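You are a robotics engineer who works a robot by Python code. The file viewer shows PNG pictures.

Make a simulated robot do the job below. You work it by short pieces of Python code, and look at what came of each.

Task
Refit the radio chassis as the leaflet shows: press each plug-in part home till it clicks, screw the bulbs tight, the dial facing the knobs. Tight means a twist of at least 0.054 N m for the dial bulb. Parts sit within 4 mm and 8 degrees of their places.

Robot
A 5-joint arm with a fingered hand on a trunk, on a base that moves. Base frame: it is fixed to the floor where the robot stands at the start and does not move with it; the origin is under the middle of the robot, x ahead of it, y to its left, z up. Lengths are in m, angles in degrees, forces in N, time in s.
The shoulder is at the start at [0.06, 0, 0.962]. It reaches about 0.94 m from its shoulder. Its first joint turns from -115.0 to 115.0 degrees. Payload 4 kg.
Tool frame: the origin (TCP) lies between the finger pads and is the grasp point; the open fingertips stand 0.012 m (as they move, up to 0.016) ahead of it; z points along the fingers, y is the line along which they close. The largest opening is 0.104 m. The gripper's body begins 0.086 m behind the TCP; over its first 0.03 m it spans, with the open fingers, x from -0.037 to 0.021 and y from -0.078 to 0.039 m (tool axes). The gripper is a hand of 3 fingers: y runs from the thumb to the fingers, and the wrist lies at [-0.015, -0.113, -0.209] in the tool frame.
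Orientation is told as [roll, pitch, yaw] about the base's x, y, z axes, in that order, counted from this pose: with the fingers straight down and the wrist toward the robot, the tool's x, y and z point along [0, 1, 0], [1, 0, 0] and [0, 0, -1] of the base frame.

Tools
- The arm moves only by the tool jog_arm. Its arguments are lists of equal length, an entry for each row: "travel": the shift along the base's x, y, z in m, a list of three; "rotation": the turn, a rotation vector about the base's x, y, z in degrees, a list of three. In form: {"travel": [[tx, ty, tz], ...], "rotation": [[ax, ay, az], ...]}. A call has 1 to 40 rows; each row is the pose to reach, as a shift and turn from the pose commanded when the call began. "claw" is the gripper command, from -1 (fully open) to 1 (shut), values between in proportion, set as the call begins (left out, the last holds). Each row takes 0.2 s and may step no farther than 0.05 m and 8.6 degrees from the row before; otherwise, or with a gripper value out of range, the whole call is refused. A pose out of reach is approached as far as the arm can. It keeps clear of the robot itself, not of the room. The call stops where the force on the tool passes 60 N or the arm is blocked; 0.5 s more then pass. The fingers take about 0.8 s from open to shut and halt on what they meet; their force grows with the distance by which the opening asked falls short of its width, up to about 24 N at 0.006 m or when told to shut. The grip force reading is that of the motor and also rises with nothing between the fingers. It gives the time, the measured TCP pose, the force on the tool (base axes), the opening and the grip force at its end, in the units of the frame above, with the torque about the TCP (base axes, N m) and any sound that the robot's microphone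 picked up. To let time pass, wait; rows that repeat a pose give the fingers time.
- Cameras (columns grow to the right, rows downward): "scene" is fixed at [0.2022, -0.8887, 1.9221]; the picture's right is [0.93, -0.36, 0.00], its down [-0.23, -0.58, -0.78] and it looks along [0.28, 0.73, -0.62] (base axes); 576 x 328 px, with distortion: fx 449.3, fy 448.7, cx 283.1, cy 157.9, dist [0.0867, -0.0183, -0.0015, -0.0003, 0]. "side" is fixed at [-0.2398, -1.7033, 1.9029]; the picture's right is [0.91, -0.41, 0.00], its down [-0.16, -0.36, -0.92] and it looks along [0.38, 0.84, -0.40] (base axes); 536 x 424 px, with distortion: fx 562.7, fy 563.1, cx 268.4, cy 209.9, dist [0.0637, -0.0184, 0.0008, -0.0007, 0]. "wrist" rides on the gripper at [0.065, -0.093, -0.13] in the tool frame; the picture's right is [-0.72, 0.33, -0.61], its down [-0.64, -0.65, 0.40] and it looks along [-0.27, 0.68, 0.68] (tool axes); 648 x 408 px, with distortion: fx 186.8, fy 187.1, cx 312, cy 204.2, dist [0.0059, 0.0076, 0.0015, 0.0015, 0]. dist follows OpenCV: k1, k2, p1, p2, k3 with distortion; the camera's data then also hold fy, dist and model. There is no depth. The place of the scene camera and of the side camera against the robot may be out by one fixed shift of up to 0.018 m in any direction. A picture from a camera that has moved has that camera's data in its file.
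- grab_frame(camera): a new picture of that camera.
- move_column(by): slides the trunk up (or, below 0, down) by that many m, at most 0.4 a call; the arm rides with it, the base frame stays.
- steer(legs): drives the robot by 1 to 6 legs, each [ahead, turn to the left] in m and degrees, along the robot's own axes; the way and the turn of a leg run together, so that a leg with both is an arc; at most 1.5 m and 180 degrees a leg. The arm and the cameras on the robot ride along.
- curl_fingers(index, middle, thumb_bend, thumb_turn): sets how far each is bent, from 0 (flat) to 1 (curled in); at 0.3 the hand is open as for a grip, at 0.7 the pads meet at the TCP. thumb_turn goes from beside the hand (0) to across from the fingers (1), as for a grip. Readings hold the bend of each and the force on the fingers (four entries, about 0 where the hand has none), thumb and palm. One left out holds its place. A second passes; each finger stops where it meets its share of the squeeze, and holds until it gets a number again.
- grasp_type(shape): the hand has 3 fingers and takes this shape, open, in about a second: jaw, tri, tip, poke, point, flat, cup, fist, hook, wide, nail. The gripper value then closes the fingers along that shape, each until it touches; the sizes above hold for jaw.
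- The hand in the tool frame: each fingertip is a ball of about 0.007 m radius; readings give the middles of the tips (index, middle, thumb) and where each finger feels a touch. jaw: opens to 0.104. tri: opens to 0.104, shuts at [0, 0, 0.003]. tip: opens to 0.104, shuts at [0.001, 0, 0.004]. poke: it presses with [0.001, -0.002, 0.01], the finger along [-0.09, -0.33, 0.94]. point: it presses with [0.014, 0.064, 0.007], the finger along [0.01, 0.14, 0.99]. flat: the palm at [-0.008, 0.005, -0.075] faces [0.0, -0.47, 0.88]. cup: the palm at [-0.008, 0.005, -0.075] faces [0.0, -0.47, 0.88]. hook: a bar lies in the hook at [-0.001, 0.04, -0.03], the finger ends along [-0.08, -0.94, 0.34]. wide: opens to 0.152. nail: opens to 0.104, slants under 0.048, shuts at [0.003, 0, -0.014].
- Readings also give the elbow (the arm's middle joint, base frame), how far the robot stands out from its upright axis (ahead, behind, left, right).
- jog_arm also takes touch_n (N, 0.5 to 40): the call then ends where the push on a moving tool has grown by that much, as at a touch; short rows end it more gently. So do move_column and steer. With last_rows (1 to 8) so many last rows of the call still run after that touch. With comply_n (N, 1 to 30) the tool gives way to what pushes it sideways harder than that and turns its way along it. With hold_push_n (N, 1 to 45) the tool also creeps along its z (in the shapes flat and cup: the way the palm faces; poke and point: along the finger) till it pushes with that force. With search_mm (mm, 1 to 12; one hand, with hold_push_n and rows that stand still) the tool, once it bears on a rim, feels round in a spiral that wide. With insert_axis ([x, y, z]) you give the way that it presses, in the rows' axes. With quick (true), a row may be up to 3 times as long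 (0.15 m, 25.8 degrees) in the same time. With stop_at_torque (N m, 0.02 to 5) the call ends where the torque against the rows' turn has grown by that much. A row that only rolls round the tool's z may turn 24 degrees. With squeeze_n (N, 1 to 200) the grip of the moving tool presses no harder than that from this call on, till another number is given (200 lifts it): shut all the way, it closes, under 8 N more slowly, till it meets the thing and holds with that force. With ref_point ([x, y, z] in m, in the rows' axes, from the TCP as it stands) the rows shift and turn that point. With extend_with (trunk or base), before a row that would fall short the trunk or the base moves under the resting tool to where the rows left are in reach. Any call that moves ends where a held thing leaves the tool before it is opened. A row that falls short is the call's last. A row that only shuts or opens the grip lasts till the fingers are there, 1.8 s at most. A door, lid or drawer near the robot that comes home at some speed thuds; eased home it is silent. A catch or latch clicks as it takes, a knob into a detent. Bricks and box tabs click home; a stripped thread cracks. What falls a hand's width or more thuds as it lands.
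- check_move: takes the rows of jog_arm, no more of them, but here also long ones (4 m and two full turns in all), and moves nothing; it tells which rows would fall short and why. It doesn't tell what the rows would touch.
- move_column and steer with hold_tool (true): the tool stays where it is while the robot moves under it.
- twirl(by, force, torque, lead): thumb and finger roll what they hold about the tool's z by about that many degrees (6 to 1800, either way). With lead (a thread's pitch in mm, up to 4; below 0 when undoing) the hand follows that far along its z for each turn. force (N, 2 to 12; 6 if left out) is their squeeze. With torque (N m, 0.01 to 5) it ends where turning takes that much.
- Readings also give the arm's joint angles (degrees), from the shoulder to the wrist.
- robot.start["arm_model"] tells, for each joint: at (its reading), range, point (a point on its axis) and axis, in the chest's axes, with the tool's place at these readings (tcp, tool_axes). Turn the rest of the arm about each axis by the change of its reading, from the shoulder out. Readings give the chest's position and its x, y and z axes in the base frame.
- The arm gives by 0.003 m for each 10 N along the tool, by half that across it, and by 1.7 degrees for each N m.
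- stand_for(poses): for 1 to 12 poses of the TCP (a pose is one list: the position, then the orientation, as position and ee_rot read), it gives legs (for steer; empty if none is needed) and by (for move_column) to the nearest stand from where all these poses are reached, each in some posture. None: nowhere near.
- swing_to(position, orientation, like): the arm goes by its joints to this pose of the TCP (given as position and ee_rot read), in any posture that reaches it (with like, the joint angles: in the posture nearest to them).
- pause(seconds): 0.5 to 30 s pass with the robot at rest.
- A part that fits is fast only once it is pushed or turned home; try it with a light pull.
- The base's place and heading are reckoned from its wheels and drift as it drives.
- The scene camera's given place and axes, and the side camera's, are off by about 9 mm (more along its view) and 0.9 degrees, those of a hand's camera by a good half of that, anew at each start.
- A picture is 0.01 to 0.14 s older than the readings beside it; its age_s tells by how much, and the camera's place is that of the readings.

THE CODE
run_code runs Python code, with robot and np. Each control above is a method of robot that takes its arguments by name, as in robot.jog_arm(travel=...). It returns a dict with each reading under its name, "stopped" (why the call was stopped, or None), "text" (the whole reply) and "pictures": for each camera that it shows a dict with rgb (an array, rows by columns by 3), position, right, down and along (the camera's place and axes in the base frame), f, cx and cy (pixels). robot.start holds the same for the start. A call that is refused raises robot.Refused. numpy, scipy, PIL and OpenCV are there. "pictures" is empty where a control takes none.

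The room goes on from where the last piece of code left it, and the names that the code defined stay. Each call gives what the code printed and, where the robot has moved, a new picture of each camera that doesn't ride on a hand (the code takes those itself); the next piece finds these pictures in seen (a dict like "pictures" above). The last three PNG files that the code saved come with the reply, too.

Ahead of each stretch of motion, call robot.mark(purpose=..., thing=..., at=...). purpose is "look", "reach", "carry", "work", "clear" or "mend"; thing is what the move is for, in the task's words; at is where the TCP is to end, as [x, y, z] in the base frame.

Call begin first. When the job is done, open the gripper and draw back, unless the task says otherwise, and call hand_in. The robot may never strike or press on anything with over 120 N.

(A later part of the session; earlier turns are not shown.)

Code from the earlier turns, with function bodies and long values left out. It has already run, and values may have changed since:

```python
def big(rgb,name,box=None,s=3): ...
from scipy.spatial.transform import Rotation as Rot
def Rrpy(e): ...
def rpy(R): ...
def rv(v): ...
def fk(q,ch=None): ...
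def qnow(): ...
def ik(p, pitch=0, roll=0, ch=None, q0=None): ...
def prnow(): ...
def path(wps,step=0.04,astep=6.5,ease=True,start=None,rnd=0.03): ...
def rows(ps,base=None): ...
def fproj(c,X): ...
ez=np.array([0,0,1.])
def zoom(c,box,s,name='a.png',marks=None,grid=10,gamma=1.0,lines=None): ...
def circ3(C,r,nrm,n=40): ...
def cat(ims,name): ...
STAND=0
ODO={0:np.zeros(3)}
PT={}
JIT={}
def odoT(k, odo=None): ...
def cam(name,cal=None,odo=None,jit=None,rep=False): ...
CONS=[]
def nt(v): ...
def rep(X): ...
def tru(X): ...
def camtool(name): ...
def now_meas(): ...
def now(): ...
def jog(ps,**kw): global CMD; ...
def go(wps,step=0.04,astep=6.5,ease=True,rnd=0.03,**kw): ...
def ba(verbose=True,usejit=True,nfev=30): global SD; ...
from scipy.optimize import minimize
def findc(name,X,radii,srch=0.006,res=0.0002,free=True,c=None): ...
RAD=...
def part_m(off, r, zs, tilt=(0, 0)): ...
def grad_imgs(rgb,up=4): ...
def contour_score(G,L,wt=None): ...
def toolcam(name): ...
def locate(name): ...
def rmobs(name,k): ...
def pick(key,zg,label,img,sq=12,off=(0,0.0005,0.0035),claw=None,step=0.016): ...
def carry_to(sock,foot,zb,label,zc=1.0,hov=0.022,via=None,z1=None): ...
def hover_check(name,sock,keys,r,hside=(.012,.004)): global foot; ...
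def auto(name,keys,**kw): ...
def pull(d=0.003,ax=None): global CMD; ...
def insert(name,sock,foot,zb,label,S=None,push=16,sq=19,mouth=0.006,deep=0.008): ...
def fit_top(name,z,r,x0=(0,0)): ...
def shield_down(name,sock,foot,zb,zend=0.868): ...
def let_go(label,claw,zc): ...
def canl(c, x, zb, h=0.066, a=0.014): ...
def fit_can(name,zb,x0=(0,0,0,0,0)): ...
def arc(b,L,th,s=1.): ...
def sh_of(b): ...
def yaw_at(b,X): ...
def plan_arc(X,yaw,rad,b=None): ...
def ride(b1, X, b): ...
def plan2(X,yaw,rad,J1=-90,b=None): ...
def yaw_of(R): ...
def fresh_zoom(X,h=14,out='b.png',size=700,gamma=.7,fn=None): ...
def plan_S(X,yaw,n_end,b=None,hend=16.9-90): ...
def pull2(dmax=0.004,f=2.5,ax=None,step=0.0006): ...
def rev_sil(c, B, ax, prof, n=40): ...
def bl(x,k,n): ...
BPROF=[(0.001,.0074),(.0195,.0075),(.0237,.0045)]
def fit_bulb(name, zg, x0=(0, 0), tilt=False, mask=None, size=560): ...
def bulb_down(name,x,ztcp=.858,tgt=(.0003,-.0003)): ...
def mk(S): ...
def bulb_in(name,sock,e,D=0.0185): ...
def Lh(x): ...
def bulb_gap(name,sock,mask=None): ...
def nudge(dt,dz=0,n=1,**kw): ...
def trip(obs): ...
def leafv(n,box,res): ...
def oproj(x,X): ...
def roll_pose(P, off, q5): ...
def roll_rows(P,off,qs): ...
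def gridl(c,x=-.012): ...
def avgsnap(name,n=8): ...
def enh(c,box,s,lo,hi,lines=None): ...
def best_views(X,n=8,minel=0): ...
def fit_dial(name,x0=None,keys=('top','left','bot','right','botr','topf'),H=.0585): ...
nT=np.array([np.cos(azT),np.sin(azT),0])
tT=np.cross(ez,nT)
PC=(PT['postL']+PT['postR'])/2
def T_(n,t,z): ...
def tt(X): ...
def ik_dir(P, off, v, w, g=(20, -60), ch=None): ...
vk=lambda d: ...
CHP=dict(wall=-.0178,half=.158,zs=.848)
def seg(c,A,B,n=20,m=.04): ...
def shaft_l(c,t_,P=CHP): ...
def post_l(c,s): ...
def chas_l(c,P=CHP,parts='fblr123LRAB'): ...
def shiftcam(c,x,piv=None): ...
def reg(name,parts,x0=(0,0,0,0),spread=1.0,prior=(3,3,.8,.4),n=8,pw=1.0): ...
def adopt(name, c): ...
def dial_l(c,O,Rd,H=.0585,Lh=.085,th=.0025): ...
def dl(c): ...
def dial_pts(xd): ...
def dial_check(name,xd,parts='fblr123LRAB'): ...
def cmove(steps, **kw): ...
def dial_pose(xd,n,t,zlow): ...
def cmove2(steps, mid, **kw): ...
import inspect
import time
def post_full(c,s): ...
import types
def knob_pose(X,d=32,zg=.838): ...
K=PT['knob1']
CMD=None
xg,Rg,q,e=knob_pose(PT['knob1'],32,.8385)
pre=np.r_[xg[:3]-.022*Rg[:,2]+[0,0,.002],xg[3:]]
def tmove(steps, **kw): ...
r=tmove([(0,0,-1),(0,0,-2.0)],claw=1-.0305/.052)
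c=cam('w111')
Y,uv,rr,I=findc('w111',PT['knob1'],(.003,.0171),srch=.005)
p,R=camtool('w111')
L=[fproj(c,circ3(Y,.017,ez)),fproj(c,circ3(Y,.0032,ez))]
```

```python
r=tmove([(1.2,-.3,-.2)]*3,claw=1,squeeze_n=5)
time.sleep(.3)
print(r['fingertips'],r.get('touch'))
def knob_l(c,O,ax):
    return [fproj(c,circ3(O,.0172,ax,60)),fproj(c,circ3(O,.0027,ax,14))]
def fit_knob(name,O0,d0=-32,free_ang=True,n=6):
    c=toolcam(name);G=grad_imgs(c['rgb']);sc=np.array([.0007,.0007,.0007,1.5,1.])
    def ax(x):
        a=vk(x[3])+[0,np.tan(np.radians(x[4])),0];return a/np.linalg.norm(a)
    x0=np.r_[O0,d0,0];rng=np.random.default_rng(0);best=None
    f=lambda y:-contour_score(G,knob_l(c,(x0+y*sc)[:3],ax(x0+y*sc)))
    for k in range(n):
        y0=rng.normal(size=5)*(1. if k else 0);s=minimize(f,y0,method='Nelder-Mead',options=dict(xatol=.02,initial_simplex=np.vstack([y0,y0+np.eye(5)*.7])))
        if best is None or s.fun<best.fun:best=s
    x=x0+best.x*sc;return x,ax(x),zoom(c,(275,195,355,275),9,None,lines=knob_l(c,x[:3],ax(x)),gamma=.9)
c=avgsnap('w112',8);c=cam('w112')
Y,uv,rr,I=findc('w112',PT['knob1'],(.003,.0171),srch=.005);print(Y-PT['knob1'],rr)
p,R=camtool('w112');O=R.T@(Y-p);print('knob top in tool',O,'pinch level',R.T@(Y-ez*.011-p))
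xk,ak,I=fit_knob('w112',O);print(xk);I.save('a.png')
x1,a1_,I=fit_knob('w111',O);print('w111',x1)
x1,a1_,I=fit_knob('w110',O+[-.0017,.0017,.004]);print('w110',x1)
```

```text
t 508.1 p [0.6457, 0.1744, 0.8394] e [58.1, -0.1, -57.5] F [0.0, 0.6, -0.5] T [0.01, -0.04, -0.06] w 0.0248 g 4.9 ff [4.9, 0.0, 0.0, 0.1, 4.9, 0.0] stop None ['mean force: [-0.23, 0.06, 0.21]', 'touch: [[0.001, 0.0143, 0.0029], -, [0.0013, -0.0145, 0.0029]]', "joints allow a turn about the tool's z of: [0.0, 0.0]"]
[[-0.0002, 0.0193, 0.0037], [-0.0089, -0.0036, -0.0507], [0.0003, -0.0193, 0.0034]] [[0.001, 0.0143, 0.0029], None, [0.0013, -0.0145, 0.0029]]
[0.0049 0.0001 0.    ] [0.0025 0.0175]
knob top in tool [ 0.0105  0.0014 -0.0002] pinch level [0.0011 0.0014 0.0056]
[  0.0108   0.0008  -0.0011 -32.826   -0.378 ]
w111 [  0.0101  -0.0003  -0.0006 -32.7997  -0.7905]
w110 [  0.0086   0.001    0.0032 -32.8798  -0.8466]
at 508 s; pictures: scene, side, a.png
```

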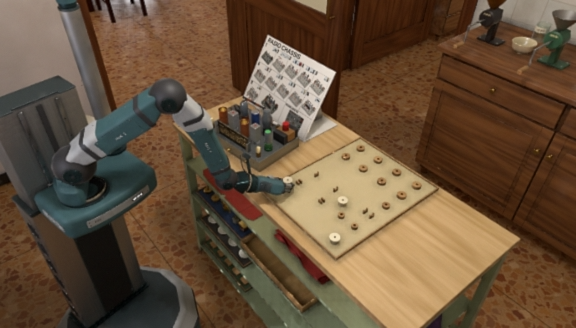

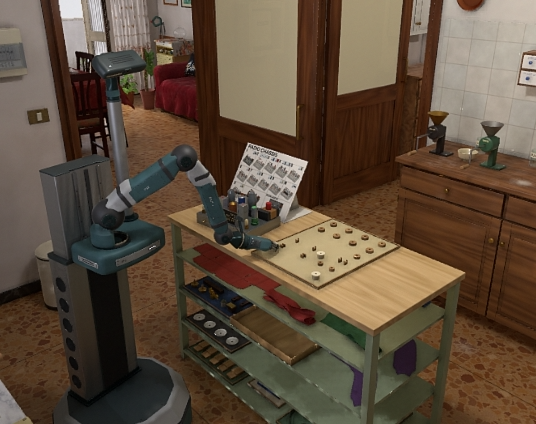

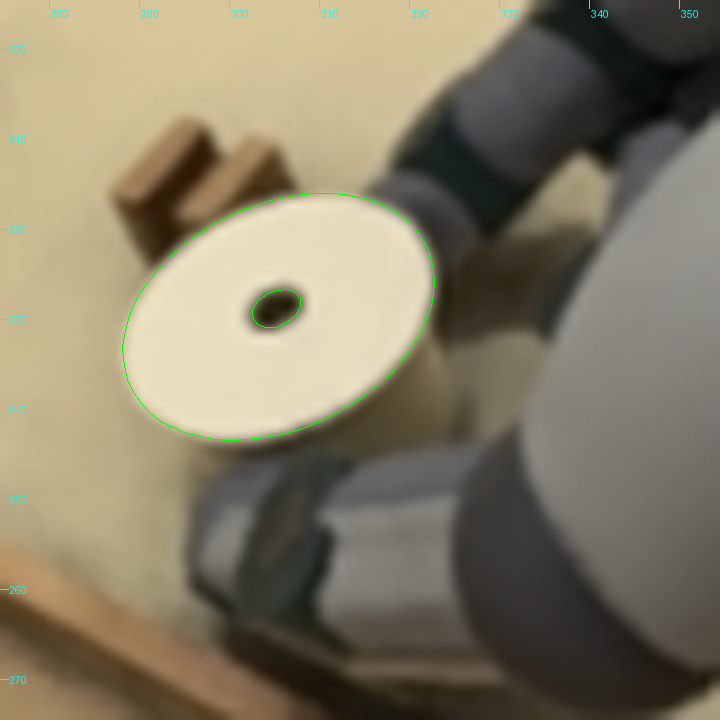

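```python
PV=np.array([0.0003,0,0.0033]);DP=18
def place_pose(n,t,z,off=None,d=None):
    Q,_=odoT(STAND)
    return ik_dir(rep(T_(n,t,z)),PV if off is None else off,vk(DP if d is None else d),Q.T@nT,(-20,80))
Cn=np.array([nT,tT,ez])
x0,R0,q,e=place_pose(-.050,-.1315,.848)
Q,_=odoT(STAND);print(Cn@Q@R0,x0,q)
p,R=now();a,b=prnow()
w1=np.r_[p+[-.004,-.002,.03],a-2,b]
w2=np.r_[rep(T_(-.07,-.2,.878)),0,74]
w3=place_pose(-.064,-.135,.856)[0]
robot.mark(purpose='carry',thing='knob',at=x0[:3].tolist())
r=go([w1,w2,w3,x0],step=.025,astep=5.5,rnd=.03)
time.sleep(.5)
c=avgsnap('w113',8);big(c['rgb'],'b.png',None,2)
xk2,ak2,I=fit_knob('w113',xk[:3]);print(xk2);I.save('a.png');print(r['fingertips'],r.get('touch'))
```

```text
[[ 0.9511  0.      0.309 ]
 [-0.1671 -0.8413  0.5141]
 [ 0.26   -0.5406 -0.8001]] [  0.5396   0.294    0.8506 -21.6497  79.1747] [-65.3596  33.8442 110.6765  20.129   79.1747]
t 511.1 p [0.538, 0.2928, 0.8504] e [17.8, 32.8, -66.9] F [0.5, 0.4, -0.2] T [-0.02, -0.02, 0.0] w 0.0249 g 4.9 ff [4.9, 0.0, 0.0, 0.1, 4.6, 0.1] stop None ['touch: [[0.0015, 0.0147, 0.0033], -, [0.0021, -0.014, 0.0025]]', "joints allow a turn about the tool's z of: [20.0, 0.0]"]
[  0.0108   0.0004  -0.0013 -30.7166  -0.3395]
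[[-0.0002, 0.0193, 0.0037], [-0.009, -0.0026, -0.0571], [0.0003, -0.0193, 0.0034]] [[0.0015, 0.0147, 0.0033], None, [0.0021, -0.014, 0.0025]]
at 511 s; pictures: scene, side, b.png, a.png
```

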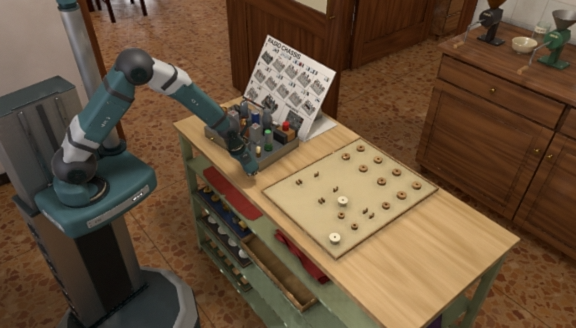

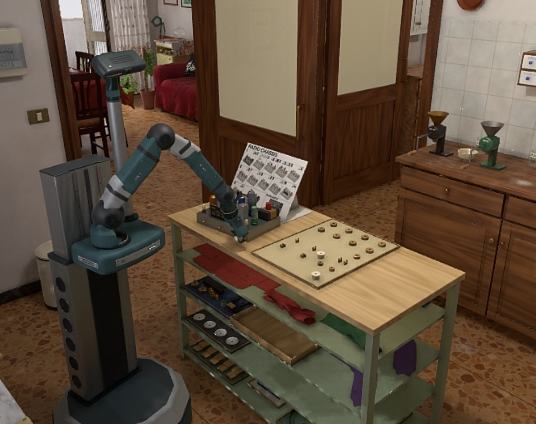

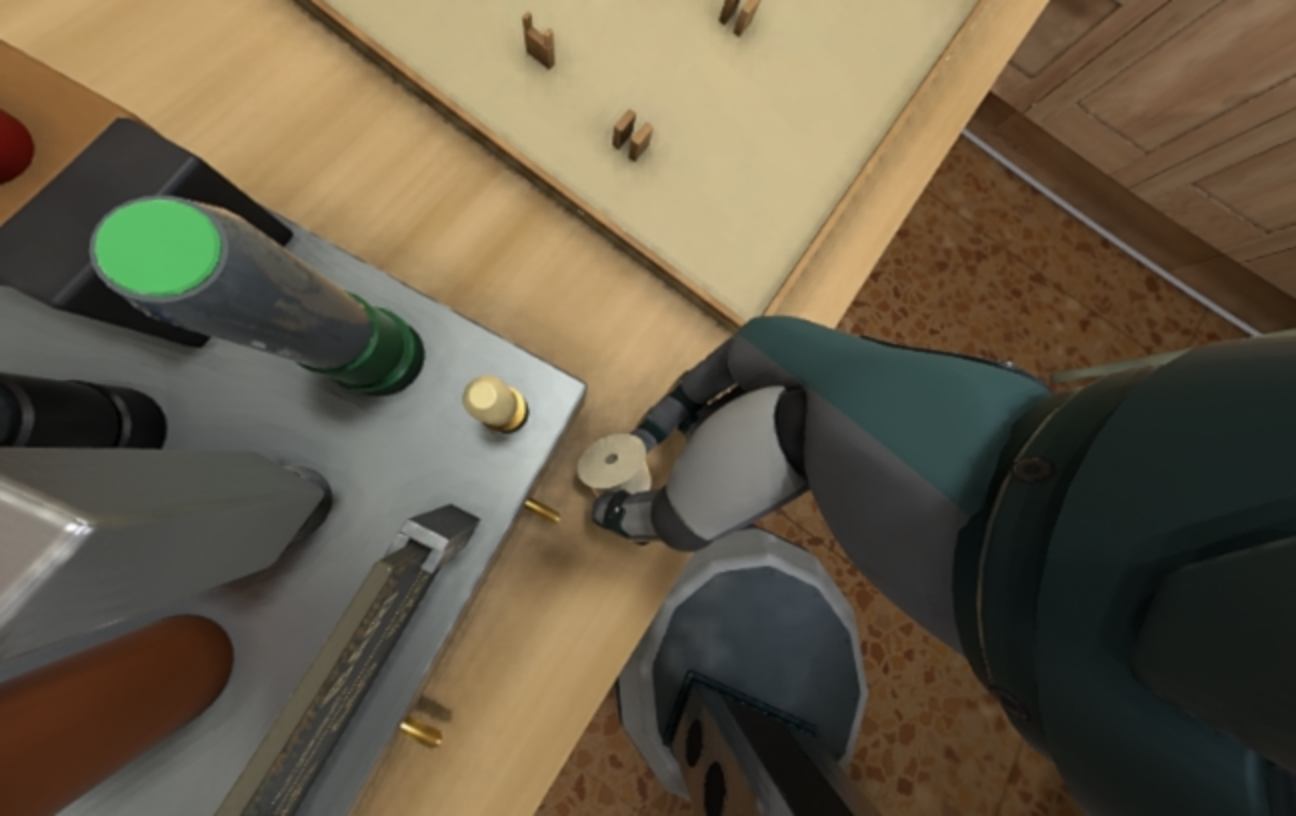

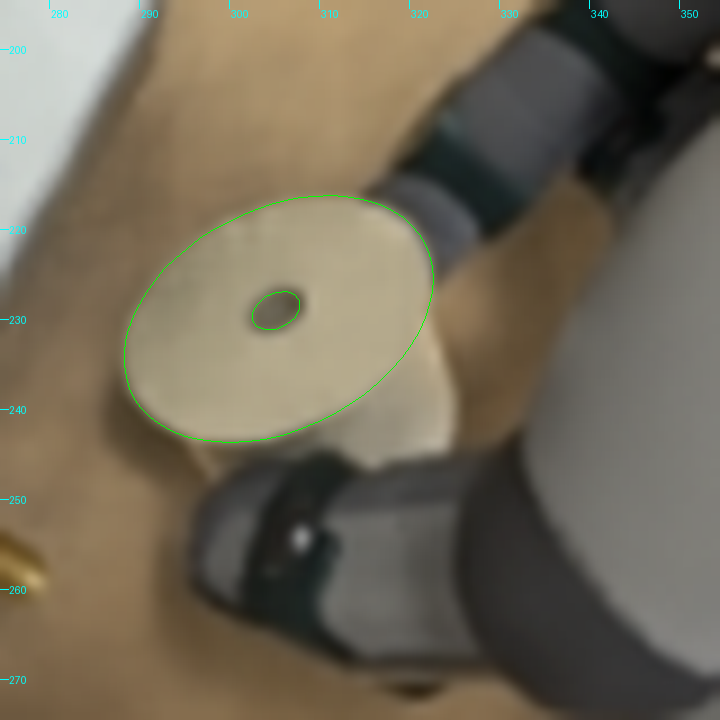

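```python
print(CHP,BPROF)
def kl(c,parts):
    w,h=CHP['wall'],CHP['half'];L=[]
    if 'f' in parts:L.append(seg(c,T_(w,-h,.8697),T_(w,h,.8697),90))
    if 'r' in parts:L.append(seg(c,T_(w,-h,.8697),T_(w+.08,-h,.8697),30))
    if 'l' in parts:L.append(seg(c,T_(w,h,.8697),T_(w+.08,h,.8697),30))
    for i,t_ in enumerate((.1,0,-.1)):
        if str(i+1) in parts:L+=shaft_l(c,t_,CHP)
    for k,s in(('L',1),('R',-1)):
        if k in parts:
            P_=post_l(c,s);L+=[P_[0],P_[1],P_[2],P_[8],P_[11]]
            q=lambda n,t,z:T_(n,s*t,z);L+=[seg(c,q(-.0069,.0778,.870),q(-.0069,.0898,.870),8,.1)]
    for k,n in(('A','bh1'),('B','bh2')):
        if k in parts:L.append(rev_sil(c,PT[n]+[0,0,.0053],ez,BPROF,20))
    ok=lambda l:(l[:,0]>2)&(l[:,0]<645)&(l[:,1]>2)&(l[:,1]<405)
    return [l[ok(l)] for l in L if ok(l).sum()>3]
def reg2(name,parts,x0=(0,0,0,0),spread=1.2,prior=(3,3,1.5,.4),n=8,pw=1.0):
    c=cam(name);G=grad_imgs(c['rgb']);x0=np.array(x0,float);sc=np.array([1,1,.7,.25]);rng=np.random.default_rng(1);best=None
    f=lambda y:-contour_score(G,kl(shiftcam(c,x0+y*sc),parts))+pw*np.sum((y*sc/np.array(prior))**2)
    for k in range(n):
        y0=rng.normal(size=4)*(spread if k else 0);s=minimize(f,y0,method='Nelder-Mead',options=dict(xatol=.03,fatol=.02,initial_simplex=np.vstack([y0,y0+np.eye(4)*.7])))
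        if best is None or s.fun<best.fun:best=s
    x=x0+best.x*sc;c2=shiftcam(c,x);p,R=camtool(name);Q=rv([0,0,x[3]])
    return x,c2,Q@(p-PC)+PC+x[:3]/1000,Q@R
x,c2,p2,R2=reg2('w113','fr23RB');p,R=camtool('w113')
print(x,'pivot',tt(p2+R2@PV),'unreg',tt(p+R@PV),'cmd',tt(tru(now()[0]+now()[1]@PV)));print(Cn@R2)
zoom(c2,(160,165,330,400),5,'a.png',lines=kl(c2,'fr23RB'),gamma=.8)
```

```text
{'wall': -0.0178, 'half': 0.158, 'zs': 0.848} [(0.001, 0.0074), (0.0195, 0.0075), (0.0237, 0.0045)]
[ 0.5011  0.2435 -1.4437 -0.071 ] pivot [-0.052  -0.1315  0.847 ] unreg [-0.0524 -0.1316  0.8485] cmd [-0.05   -0.1318  0.8483]
[[ 0.9519 -0.0013  0.3065]
 [-0.1674 -0.8399  0.5163]
 [ 0.2568 -0.5427 -0.7997]]
at 511 s; pictures: a.png
```

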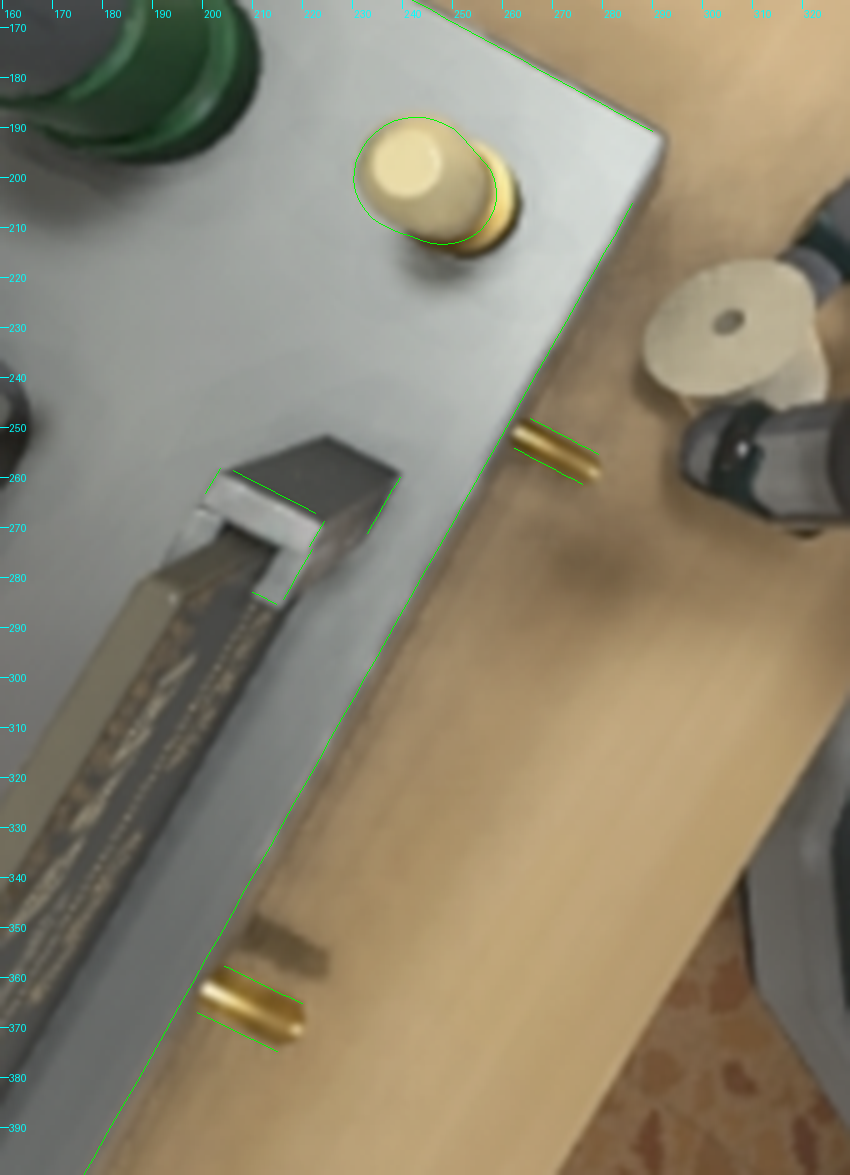

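```python
def tip_square(gap,th0=49.,A=11.7,Rr=18.3,deep=.4):
    p,R=now();Q,_=odoT(STAND);Rt=Cn@Q@R;s=Rt[:,2].copy();s[0]=0;s/=np.linalg.norm(s)
    robot.mark(purpose='work',thing='knob',at=(p+Q.T@(nT*(gap+10)/1000-Cn.T@s*.0157)).tolist())
    r=cmove([(gap*.45,0,0),(gap-3,0,0),(gap-1.5,0,0),(gap,0,0),(gap+1,0,0),(gap+2,0,0),(gap+3,0,0)],touch_n=2.0)
    print('moved',Cn@Q@(now_meas()[0]-p)*1000)
    if r['stopped'] is None: return r
    rim=lambda th:np.array([A*np.cos(np.radians(th))+Rr*np.sin(np.radians(th)),-A*np.sin(np.radians(th))+Rr*np.cos(np.radians(th))])
    st=[]
    for th in np.linspace(th0,0,8)[1:]:
        d=rim(th0)-rim(th);st.append(np.array([d[0]+deep,0,0])+s*d[1])
    st+=[st[-1]+[k,0,0] for k in(.8,1.6,2.4)]
    p=now_meas()[0];r=cmove(st,touch_n=4.0);print('arc',st[6],'moved',Cn@Q@(now_meas()[0]-p)*1000,'F',Cn@Q@r['force'])
    return r
r=tip_square(12.4)
time.sleep(.4)
c=avgsnap('w114',8);print(r['fingertips'],r.get('touch'))
x,c2,p2,R2=reg2('w114','fr23RB');print(x,'pivot',tt(p2+R2@PV))
zoom(c2,(265,185,365,285),10,'a.png',gamma=.8)
```

```text
t 513.1 p [0.5511, 0.2988, 0.8493] e [17.8, 32.8, -66.3] F [-1.7, 0.1, -0.7] T [0.0, -0.01, -0.02] w 0.0236 g 4.5 ff [4.6, 0.0, 0.0, 0.0, 5.1, 0.1] stop stopped in row 7: the force on the tool changed by as much as was asked; the commanded pose now lies on the row's line, as far along as the tool got ['touch: [[0.0001, 0.0143, 0.003], -, [0.0018, -0.0147, 0.0028]]', "joints allow a turn about the tool's z of: [20.0, 0.0]", "stopped in row 7: the force on the tool changed by as much as was asked; the commanded pose now lies on the row's line, as far along as the tool got"]
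moved [13.1453 -0.0029 -1.2055]
t 515.7 p [0.5641, 0.2935, 0.8636] e [17.7, 32.8, -66.8] F [-2.1, -0.8, 0.9] T [-0.01, 0.03, -0.01] w 0.0232 g 4.8 ff [4.6, 0.0, 0.0, 0.0, 4.7, 0.1] stop stopped in row 10: the force on the tool changed by as much as was asked; the commanded pose now lies on the row's line, as far along as the tool got ['touch: [[0.0008, 0.0138, 0.0039], -, [0.0003, -0.0135, 0.0033]]', "joints allow a turn about the tool's z of: [20.0, 0.0]", "stopped in row 10: the force on the tool changed by as much as was asked; the commanded pose now lies on the row's line, as far along as the tool got"]
arc [10.1871 -9.1165 12.0678] moved [  9.8485 -10.0049  14.3   ] F [-2.2452  0.0947  0.9   ]
[[-0.0002, 0.0193, 0.0037], [-0.009, -0.0026, -0.0571], [0.0, -0.0183, 0.003]] [[0.0008, 0.0138, 0.0039], None, [0.0003, -0.0135, 0.0033]]
[-1.5228  0.1444 -0.0327 -0.3648] pivot [-0.0292 -0.1405  0.8599]
at 516 s; pictures: scene, side, a.png
```

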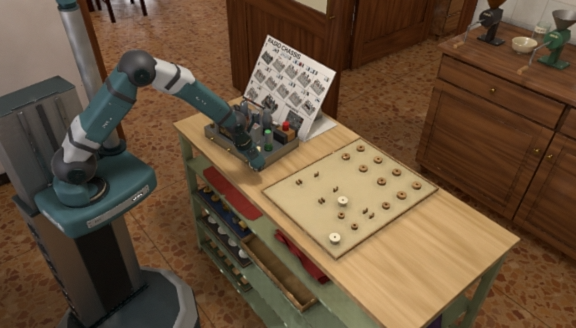

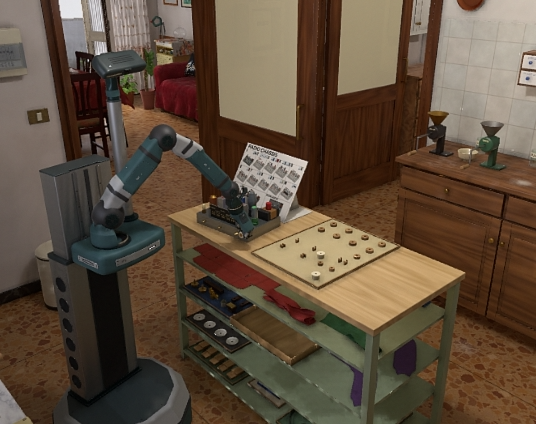

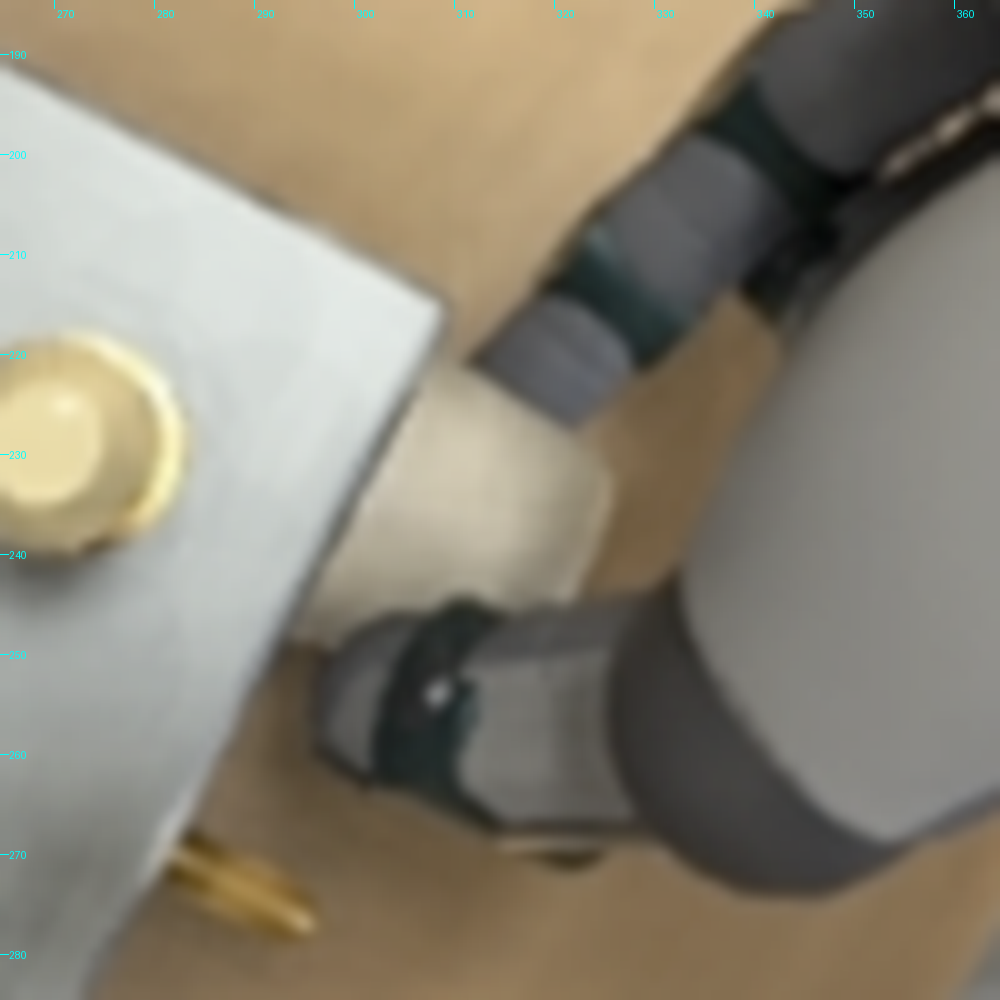

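```python
print(Cn@R2)
KO=PV+.0114*vk(18)+.0012*vk(108)   # skirt centre in the tool
wa=place_pose(-.046,-.137,.863,KO)[0];wb=place_pose(-.049,-.02,.857,KO)[0];wc=place_pose(-.047,.09,.8505,KO)[0];wd=place_pose(-.041,.1,.849,KO)[0]
print(wa,wb,wc,wd)
robot.mark(purpose='carry',thing='knob',at=wd[:3].tolist())
r=go([wa,wb,wc,wd],step=.028,astep=5.5,rnd=.012)
time.sleep(.5)
c=avgsnap('w115',10);big(c['rgb'],'b.png',None,2);print(r['fingertips'],r.get('touch'))
x,c2,p2,R2=reg2('w115','fl123LA');print(x,'KO',tt(p2+R2@KO));print(Cn@R2)
zoom(c2,(265,185,365,285),10,'a.png',gamma=.8)
```

```text
[[ 0.9513 -0.0058  0.3082]
 [-0.1714 -0.8409  0.5134]
 [ 0.2562 -0.5412 -0.8009]]
[  0.5352   0.2855   0.8666 -21.5613  78.2122] [  0.4863   0.3916   0.8604 -22.5321  91.5852] [  0.4448   0.4932   0.8538 -22.6855 105.2338] [  0.4463   0.5048   0.8523 -22.6622 106.4045]
Traceback (most recent call last):
  File "code231", line 6, in <module>
    r=go([wa,wb,wc,wd],step=.028,astep=5.5,rnd=.012)
  File "code21", line 19, in go
    def go(wps,step=0.04,astep=6.5,ease=True,rnd=0.03,**kw): return jog(path(wps,step,astep,ease,rnd=rnd),**kw)
                                                                    ~~~^^^^^^^^^^^^^^^^^^^^^^^^^^^^^^^^^^^^^^^^
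  File "code21", line 15, in jog
    r=upd(robot.jog_arm(**rows(ps),**kw))
          ~~~~~~~~~~~~~^^^^^^^^^^^^^^^^^
Refused: row 1 steps farther than a row can; nothing moved
at 516 s; pictures: scene, side
```

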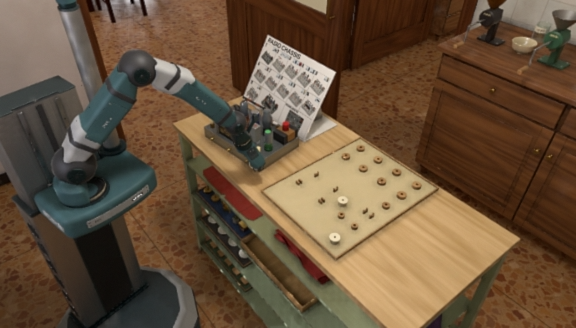

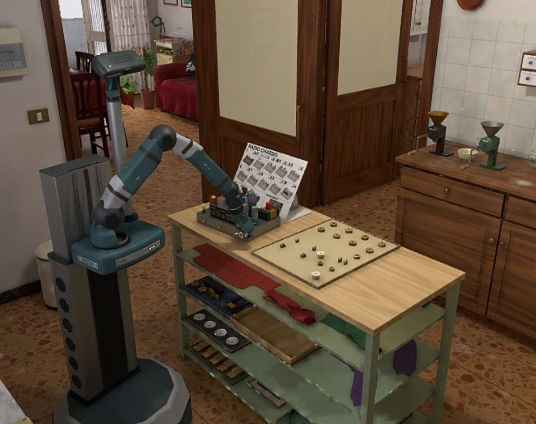

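```python
print(CMD,now(),prnow(),qnow())
ps=path([wa,wb,wc,wd],.028,5.5,rnd=.012);rw=rows(ps)
print(np.round(rw['travel'],4),np.round(rw['rotation'],2))
```

```text
None (array([0.5641, 0.2935, 0.8636]), array([[ 0.5004, -0.5756,  0.6467],
       [-0.8307, -0.1087,  0.5461],
       [-0.2441, -0.8105, -0.5325]])) (np.float64(-21.900000000000006), np.float64(79.0)) [-65.2  35.2 105.2  24.5  79. ]
[[-0.0145 -0.004   0.0015]
 [-0.0357  0.0067  0.0021]
 [-0.0471  0.0315  0.0007]
 [-0.0586  0.0564 -0.0008]
 [-0.0701  0.0813 -0.0022]
 [-0.0812  0.1063 -0.0037]
 [-0.0915  0.1317 -0.0054]
 [-0.1019  0.157  -0.007 ]
 [-0.1122  0.1824 -0.0087]
 [-0.1186  0.2018 -0.0101]
 [-0.1178  0.2113 -0.0113]] [[-34.51 -18.73  69.49]
 [-34.21 -18.93  69.27]
 [-33.35 -19.13  69.07]
 [-32.47 -19.3   68.99]
 [-31.59 -19.46  69.  ]
 [-30.72 -19.63  69.  ]
 [-29.85 -19.85  68.87]
 [-28.97 -20.04  68.78]
 [-28.09 -20.17  68.7 ]
 [-27.43 -20.24  68.64]
 [-27.18 -20.28  68.61]]
at 516 s; pictures: none, as the robot has not moved
```

```python
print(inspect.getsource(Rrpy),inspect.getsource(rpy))
import dis,builtins
def gl(code):
    s={i.argval for i in dis.get_instructions(code) if i.opname=='LOAD_GLOBAL'}
    for k in code.co_consts:
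        if isinstance(k,types.CodeType): s|=gl(k)
    return s
use={}
for k,v in list(globals().items()):
    if isinstance(v,types.FunctionType) and v.__globals__ is globals():
        for g in gl(v.__code__):
            if g in globals() and not callable(globals()[g]) and not isinstance(globals()[g],types.ModuleType): use.setdefault(g,[]).append(k)
for g,v in use.items(): print(g,v[:8])
for g in CONS: print(getattr(g,'__name__',g),[x for x in gl(g.__code__) if x in globals() and not callable(globals()[x])])
```

```text
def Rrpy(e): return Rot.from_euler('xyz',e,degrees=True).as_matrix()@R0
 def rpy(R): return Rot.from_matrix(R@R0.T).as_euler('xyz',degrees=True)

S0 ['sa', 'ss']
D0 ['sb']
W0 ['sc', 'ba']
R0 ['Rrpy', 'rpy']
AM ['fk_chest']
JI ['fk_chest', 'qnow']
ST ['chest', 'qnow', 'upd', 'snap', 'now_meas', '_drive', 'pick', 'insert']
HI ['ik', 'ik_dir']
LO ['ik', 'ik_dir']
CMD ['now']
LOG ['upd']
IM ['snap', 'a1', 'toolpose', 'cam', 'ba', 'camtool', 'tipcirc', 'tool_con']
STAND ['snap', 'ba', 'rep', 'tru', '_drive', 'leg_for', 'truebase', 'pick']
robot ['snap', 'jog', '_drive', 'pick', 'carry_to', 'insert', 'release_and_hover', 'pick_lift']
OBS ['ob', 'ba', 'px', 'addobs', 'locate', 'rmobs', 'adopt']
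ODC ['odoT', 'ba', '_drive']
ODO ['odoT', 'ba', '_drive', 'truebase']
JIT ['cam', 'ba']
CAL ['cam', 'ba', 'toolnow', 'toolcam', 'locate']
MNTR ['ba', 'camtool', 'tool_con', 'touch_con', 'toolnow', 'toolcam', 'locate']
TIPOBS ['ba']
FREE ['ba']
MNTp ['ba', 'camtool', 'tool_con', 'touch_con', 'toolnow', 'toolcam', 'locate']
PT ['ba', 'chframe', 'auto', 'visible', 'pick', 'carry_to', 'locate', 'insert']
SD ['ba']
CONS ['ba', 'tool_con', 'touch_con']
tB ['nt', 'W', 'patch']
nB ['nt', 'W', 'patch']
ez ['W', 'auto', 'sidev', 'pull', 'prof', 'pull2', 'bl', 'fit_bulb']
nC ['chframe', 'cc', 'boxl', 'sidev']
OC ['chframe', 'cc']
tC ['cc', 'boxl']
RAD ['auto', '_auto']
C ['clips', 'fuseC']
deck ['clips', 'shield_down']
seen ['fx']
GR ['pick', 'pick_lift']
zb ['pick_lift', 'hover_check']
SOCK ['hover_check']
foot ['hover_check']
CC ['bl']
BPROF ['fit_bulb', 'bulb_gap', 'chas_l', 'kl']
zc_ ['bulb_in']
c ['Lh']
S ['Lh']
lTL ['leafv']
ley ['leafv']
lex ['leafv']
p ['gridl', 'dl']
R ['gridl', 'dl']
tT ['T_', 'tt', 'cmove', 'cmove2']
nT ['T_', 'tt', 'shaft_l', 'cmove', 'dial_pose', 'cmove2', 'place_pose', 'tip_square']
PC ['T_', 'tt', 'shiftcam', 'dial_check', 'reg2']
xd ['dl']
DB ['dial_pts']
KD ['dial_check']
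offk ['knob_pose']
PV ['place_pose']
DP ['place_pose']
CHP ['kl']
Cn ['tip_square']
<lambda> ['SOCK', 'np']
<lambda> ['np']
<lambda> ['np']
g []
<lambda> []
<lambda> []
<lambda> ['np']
at 516 s; pictures: none, as the robot has not moved
```

```python
R0=np.array([[0,1,0],[1,0,0],[0,0,-1.]]).T
assert np.degrees(Rot.from_matrix(now_meas()[1]@fk(qnow())[1].T).magnitude())<1.5
r=go([wa,wb,wc,wd],step=.028,astep=5.5,rnd=.012)
time.sleep(.5)
c=avgsnap('w115',10);big(c['rgb'],'b.png',None,2);print(r['fingertips'],r.get('touch'))
x,c2,p2,R2=reg2('w115','fl123LA');print(x,'KO',tt(p2+R2@KO));print(Cn@R2)
zoom(c2,(265,185,365,285),10,'a.png',gamma=.8)
```

```text
t 518.3 p [0.4476, 0.5055, 0.8495] e [18.2, 39.7, -66.6] F [-0.3, -0.6, -0.6] T [-0.02, -0.03, 0.03] w 0.0233 g 5.6 ff [4.3, 0.1, 0.1, 0.0, 4.3, 0.0] stop None ['touch: [[0.0013, 0.0148, 0.0044], -, [0.0007, -0.0136, 0.0041]]', "joints allow a turn about the tool's z of: [0.0, 0.0]"]
[[-0.0002, 0.0193, 0.0037], [-0.009, -0.0026, -0.0571], [-0.0002, -0.019, 0.0029]] [[0.0013, 0.0148, 0.0044], None, [0.0007, -0.0136, 0.0041]]
[-1.3494 -2.3596  0.7511 -0.2869] KO [-0.0402  0.0988  0.8473]
[[ 0.9494  0.0002  0.3142]
 [-0.2005 -0.7693  0.6066]
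 [ 0.2418 -0.6389 -0.7303]]
at 518 s; pictures: scene, side, b.png, a.png
```

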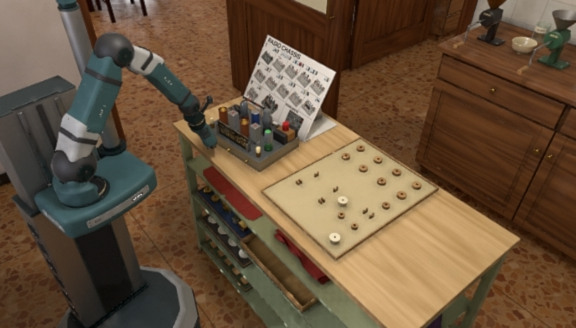

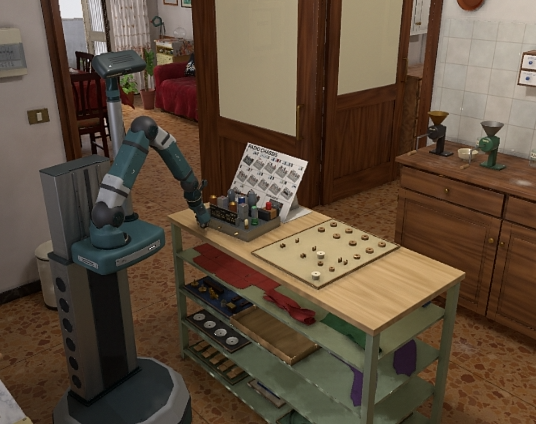

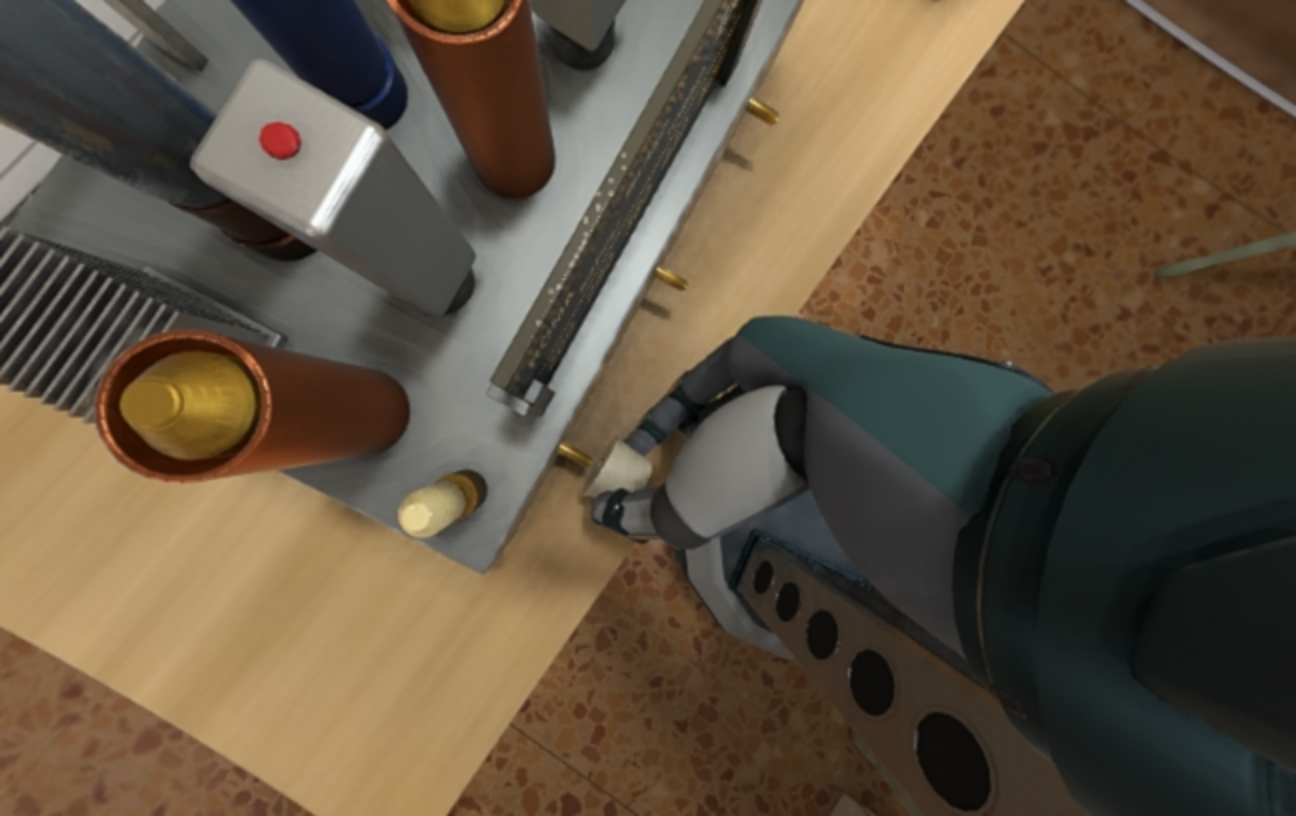

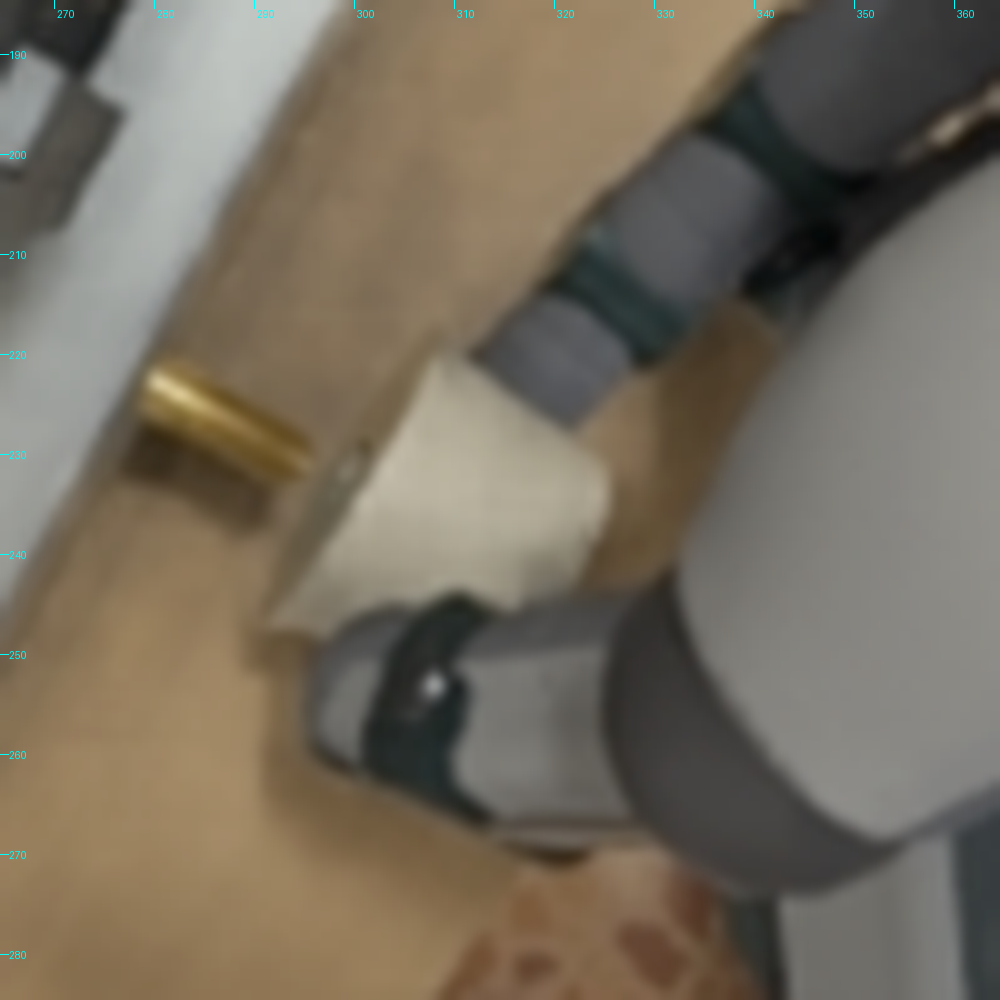

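```python
c=avgsnap('w116',24)
ct=toolcam('w116')
xk3,ak3,I=fit_knob('w116',KO,14,n=12);print(xk3,KO)
def stretch(c,box,s,lines=None,lo=1,hi=99):
    d=dict(c);a=c['rgb'].astype(float);sub=a[box[1]:box[3],box[0]:box[2]];l=np.percentile(sub,lo,axis=(0,1));h=np.percentile(sub,hi,axis=(0,1))
    d['rgb']=np.clip((a-l)/(h-l)*255,0,255).astype(np.uint8);return zoom(d,box,s,None,lines=lines,grid=5)
box=(276,212,330,258)
cat([stretch(ct,box,13,lo=12),stretch(ct,box,13,knob_l(ct,xk3[:3],ak3),lo=12)],'a.png')
x,c2,p2,R2=reg2('w116','fl123LA');print(x,'hole',tt(p2+R2@xk3[:3]),'axis',Cn@R2@ak3)
zoom(c2,(190,30,400,300),4,'b.png',lines=kl(c2,'fl123LA'),gamma=.8)
```

```text
[-0.0118  0.0322  0.0599 19.5352  4.1348] [0.0108 0.     0.008 ]
[-1.3498 -2.3584  0.7589 -0.2852] hole [-0.0453  0.1101  0.7834] axis [ 0.9972 -0.0417 -0.0623]
at 518 s; pictures: a.png, b.png
```

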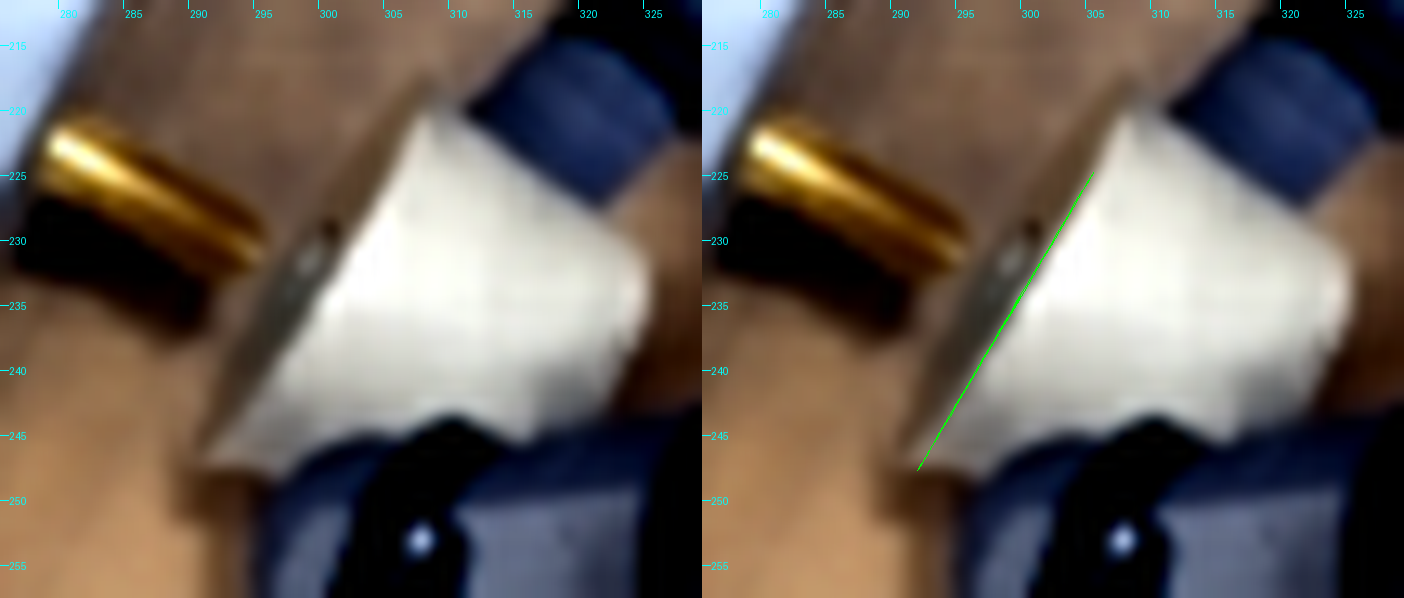

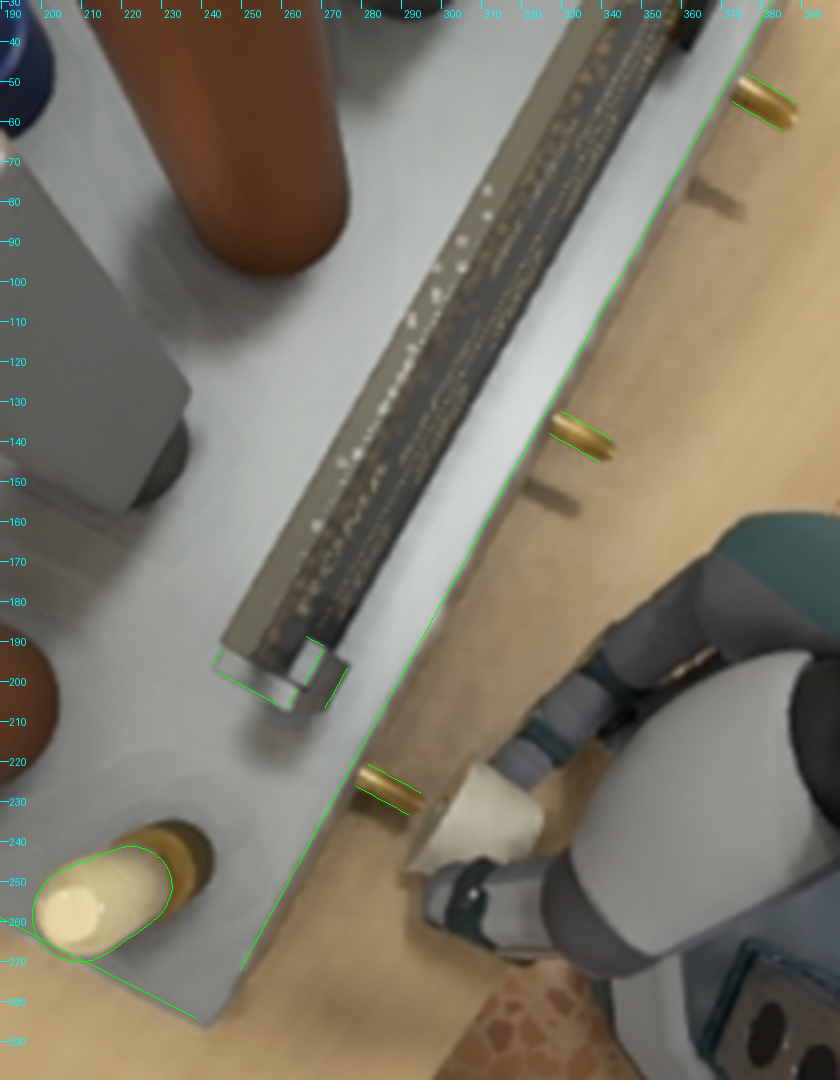

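```python
def kax(x):
    a=vk(x[3])+[0,np.tan(np.radians(x[4])),0];return a/np.linalg.norm(a)
def knob_l2(c,O,ax,r0=17.1,r1=12.2,H=22.):
    v=O-c['position'];w=np.cross(ax,v);w/=np.linalg.norm(w);w*=np.sign(w[1])
    L=[fproj(c,circ3(O,r0/1000,ax,70))]
    L.append(seg(c,O+w*r0/1000,O-ax*H/1000+w*r1/1000,22,.08))
    L.append(seg(c,O-w*r0/1000,O-ax*.005-w*(r0+(r1-r0)*5/H)/1000,6,.1))
    L.append(fproj(c,circ3(O,.003,ax,12)))
    return L
def fit_knob2(name,O0,d0=14,y0_=0.,n=10,**kw):
    c=toolcam(name);G=grad_imgs(c['rgb']);sc=np.array([.0005,.0005,.0005,1.5,1.]);x0=np.r_[O0,d0,0];rng=np.random.default_rng(0);res=[]
    def f(y):
        x=x0+y*sc;a=kax(x);yy=(x[:3]-a*.0114)[1]
        return -contour_score(G,knob_l2(c,x[:3],a,**kw))+3*((yy-y0_)/.0004)**2+max(0,abs(x[3]-d0)-8)**2*10
    for k in range(n):
        y0=rng.normal(size=5)*(1.2 if k else 0);s=minimize(f,y0,method='Nelder-Mead',options=dict(xatol=.02,initial_simplex=np.vstack([y0,y0+np.eye(5)*.7])));res.append((s.fun,x0+s.x*sc))
    res.sort(key=lambda a:a[0]);return res
res=fit_knob2('w116',KO,11)
for s,x_ in res:print(round(s,1),x_)
xk3=res[0][1];ak3=kax(xk3)
cat([stretch(ct,box,13,lo=12),stretch(ct,box,13,knob_l2(ct,xk3[:3],ak3),lo=12)],'a.png')
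print('hole',tt(p2+R2@xk3[:3]),'axis',Cn@R2@ak3,'pinch level',xk3[:3]-ak3*.0114)
print(fproj(ct,xk3[:3]),fproj(c2,T_(-.0402,.1,.848)),fproj(c2,T_(-.036,.1,.848)))
```

```text
-73.5 [ 0.0092  0.0011  0.0085 19.0226  5.1617]
-56.2 [ 0.0117  0.0001  0.0075 13.5532  0.5069]
-56.2 [ 0.0117  0.0001  0.0076 13.5528  0.5126]
-56.2 [ 0.0117  0.0001  0.0075 13.5621  0.5042]
-56.2 [ 0.0117  0.0001  0.0075 13.5647  0.4926]
-56.2 [ 0.0117  0.0001  0.0075 13.5534  0.5064]
-56.2 [ 0.0117  0.0001  0.0075 13.5599  0.5094]
-56.1 [ 0.0116  0.0001  0.0075 13.5601  0.6061]
-56.1 [ 0.0116  0.0001  0.0075 13.5568  0.5931]
-49.9 [ 0.0106 -0.0003  0.0061  7.9399 -1.7204]
hole [-0.0415  0.0987  0.8458] axis [ 0.9959 -0.0611 -0.0668] pinch level [-0.0015  0.      0.0048]
[[300.8768 232.7071]] [[299.056  233.5169]] [[295.2657 231.485 ]]
at 518 s; pictures: a.png
```

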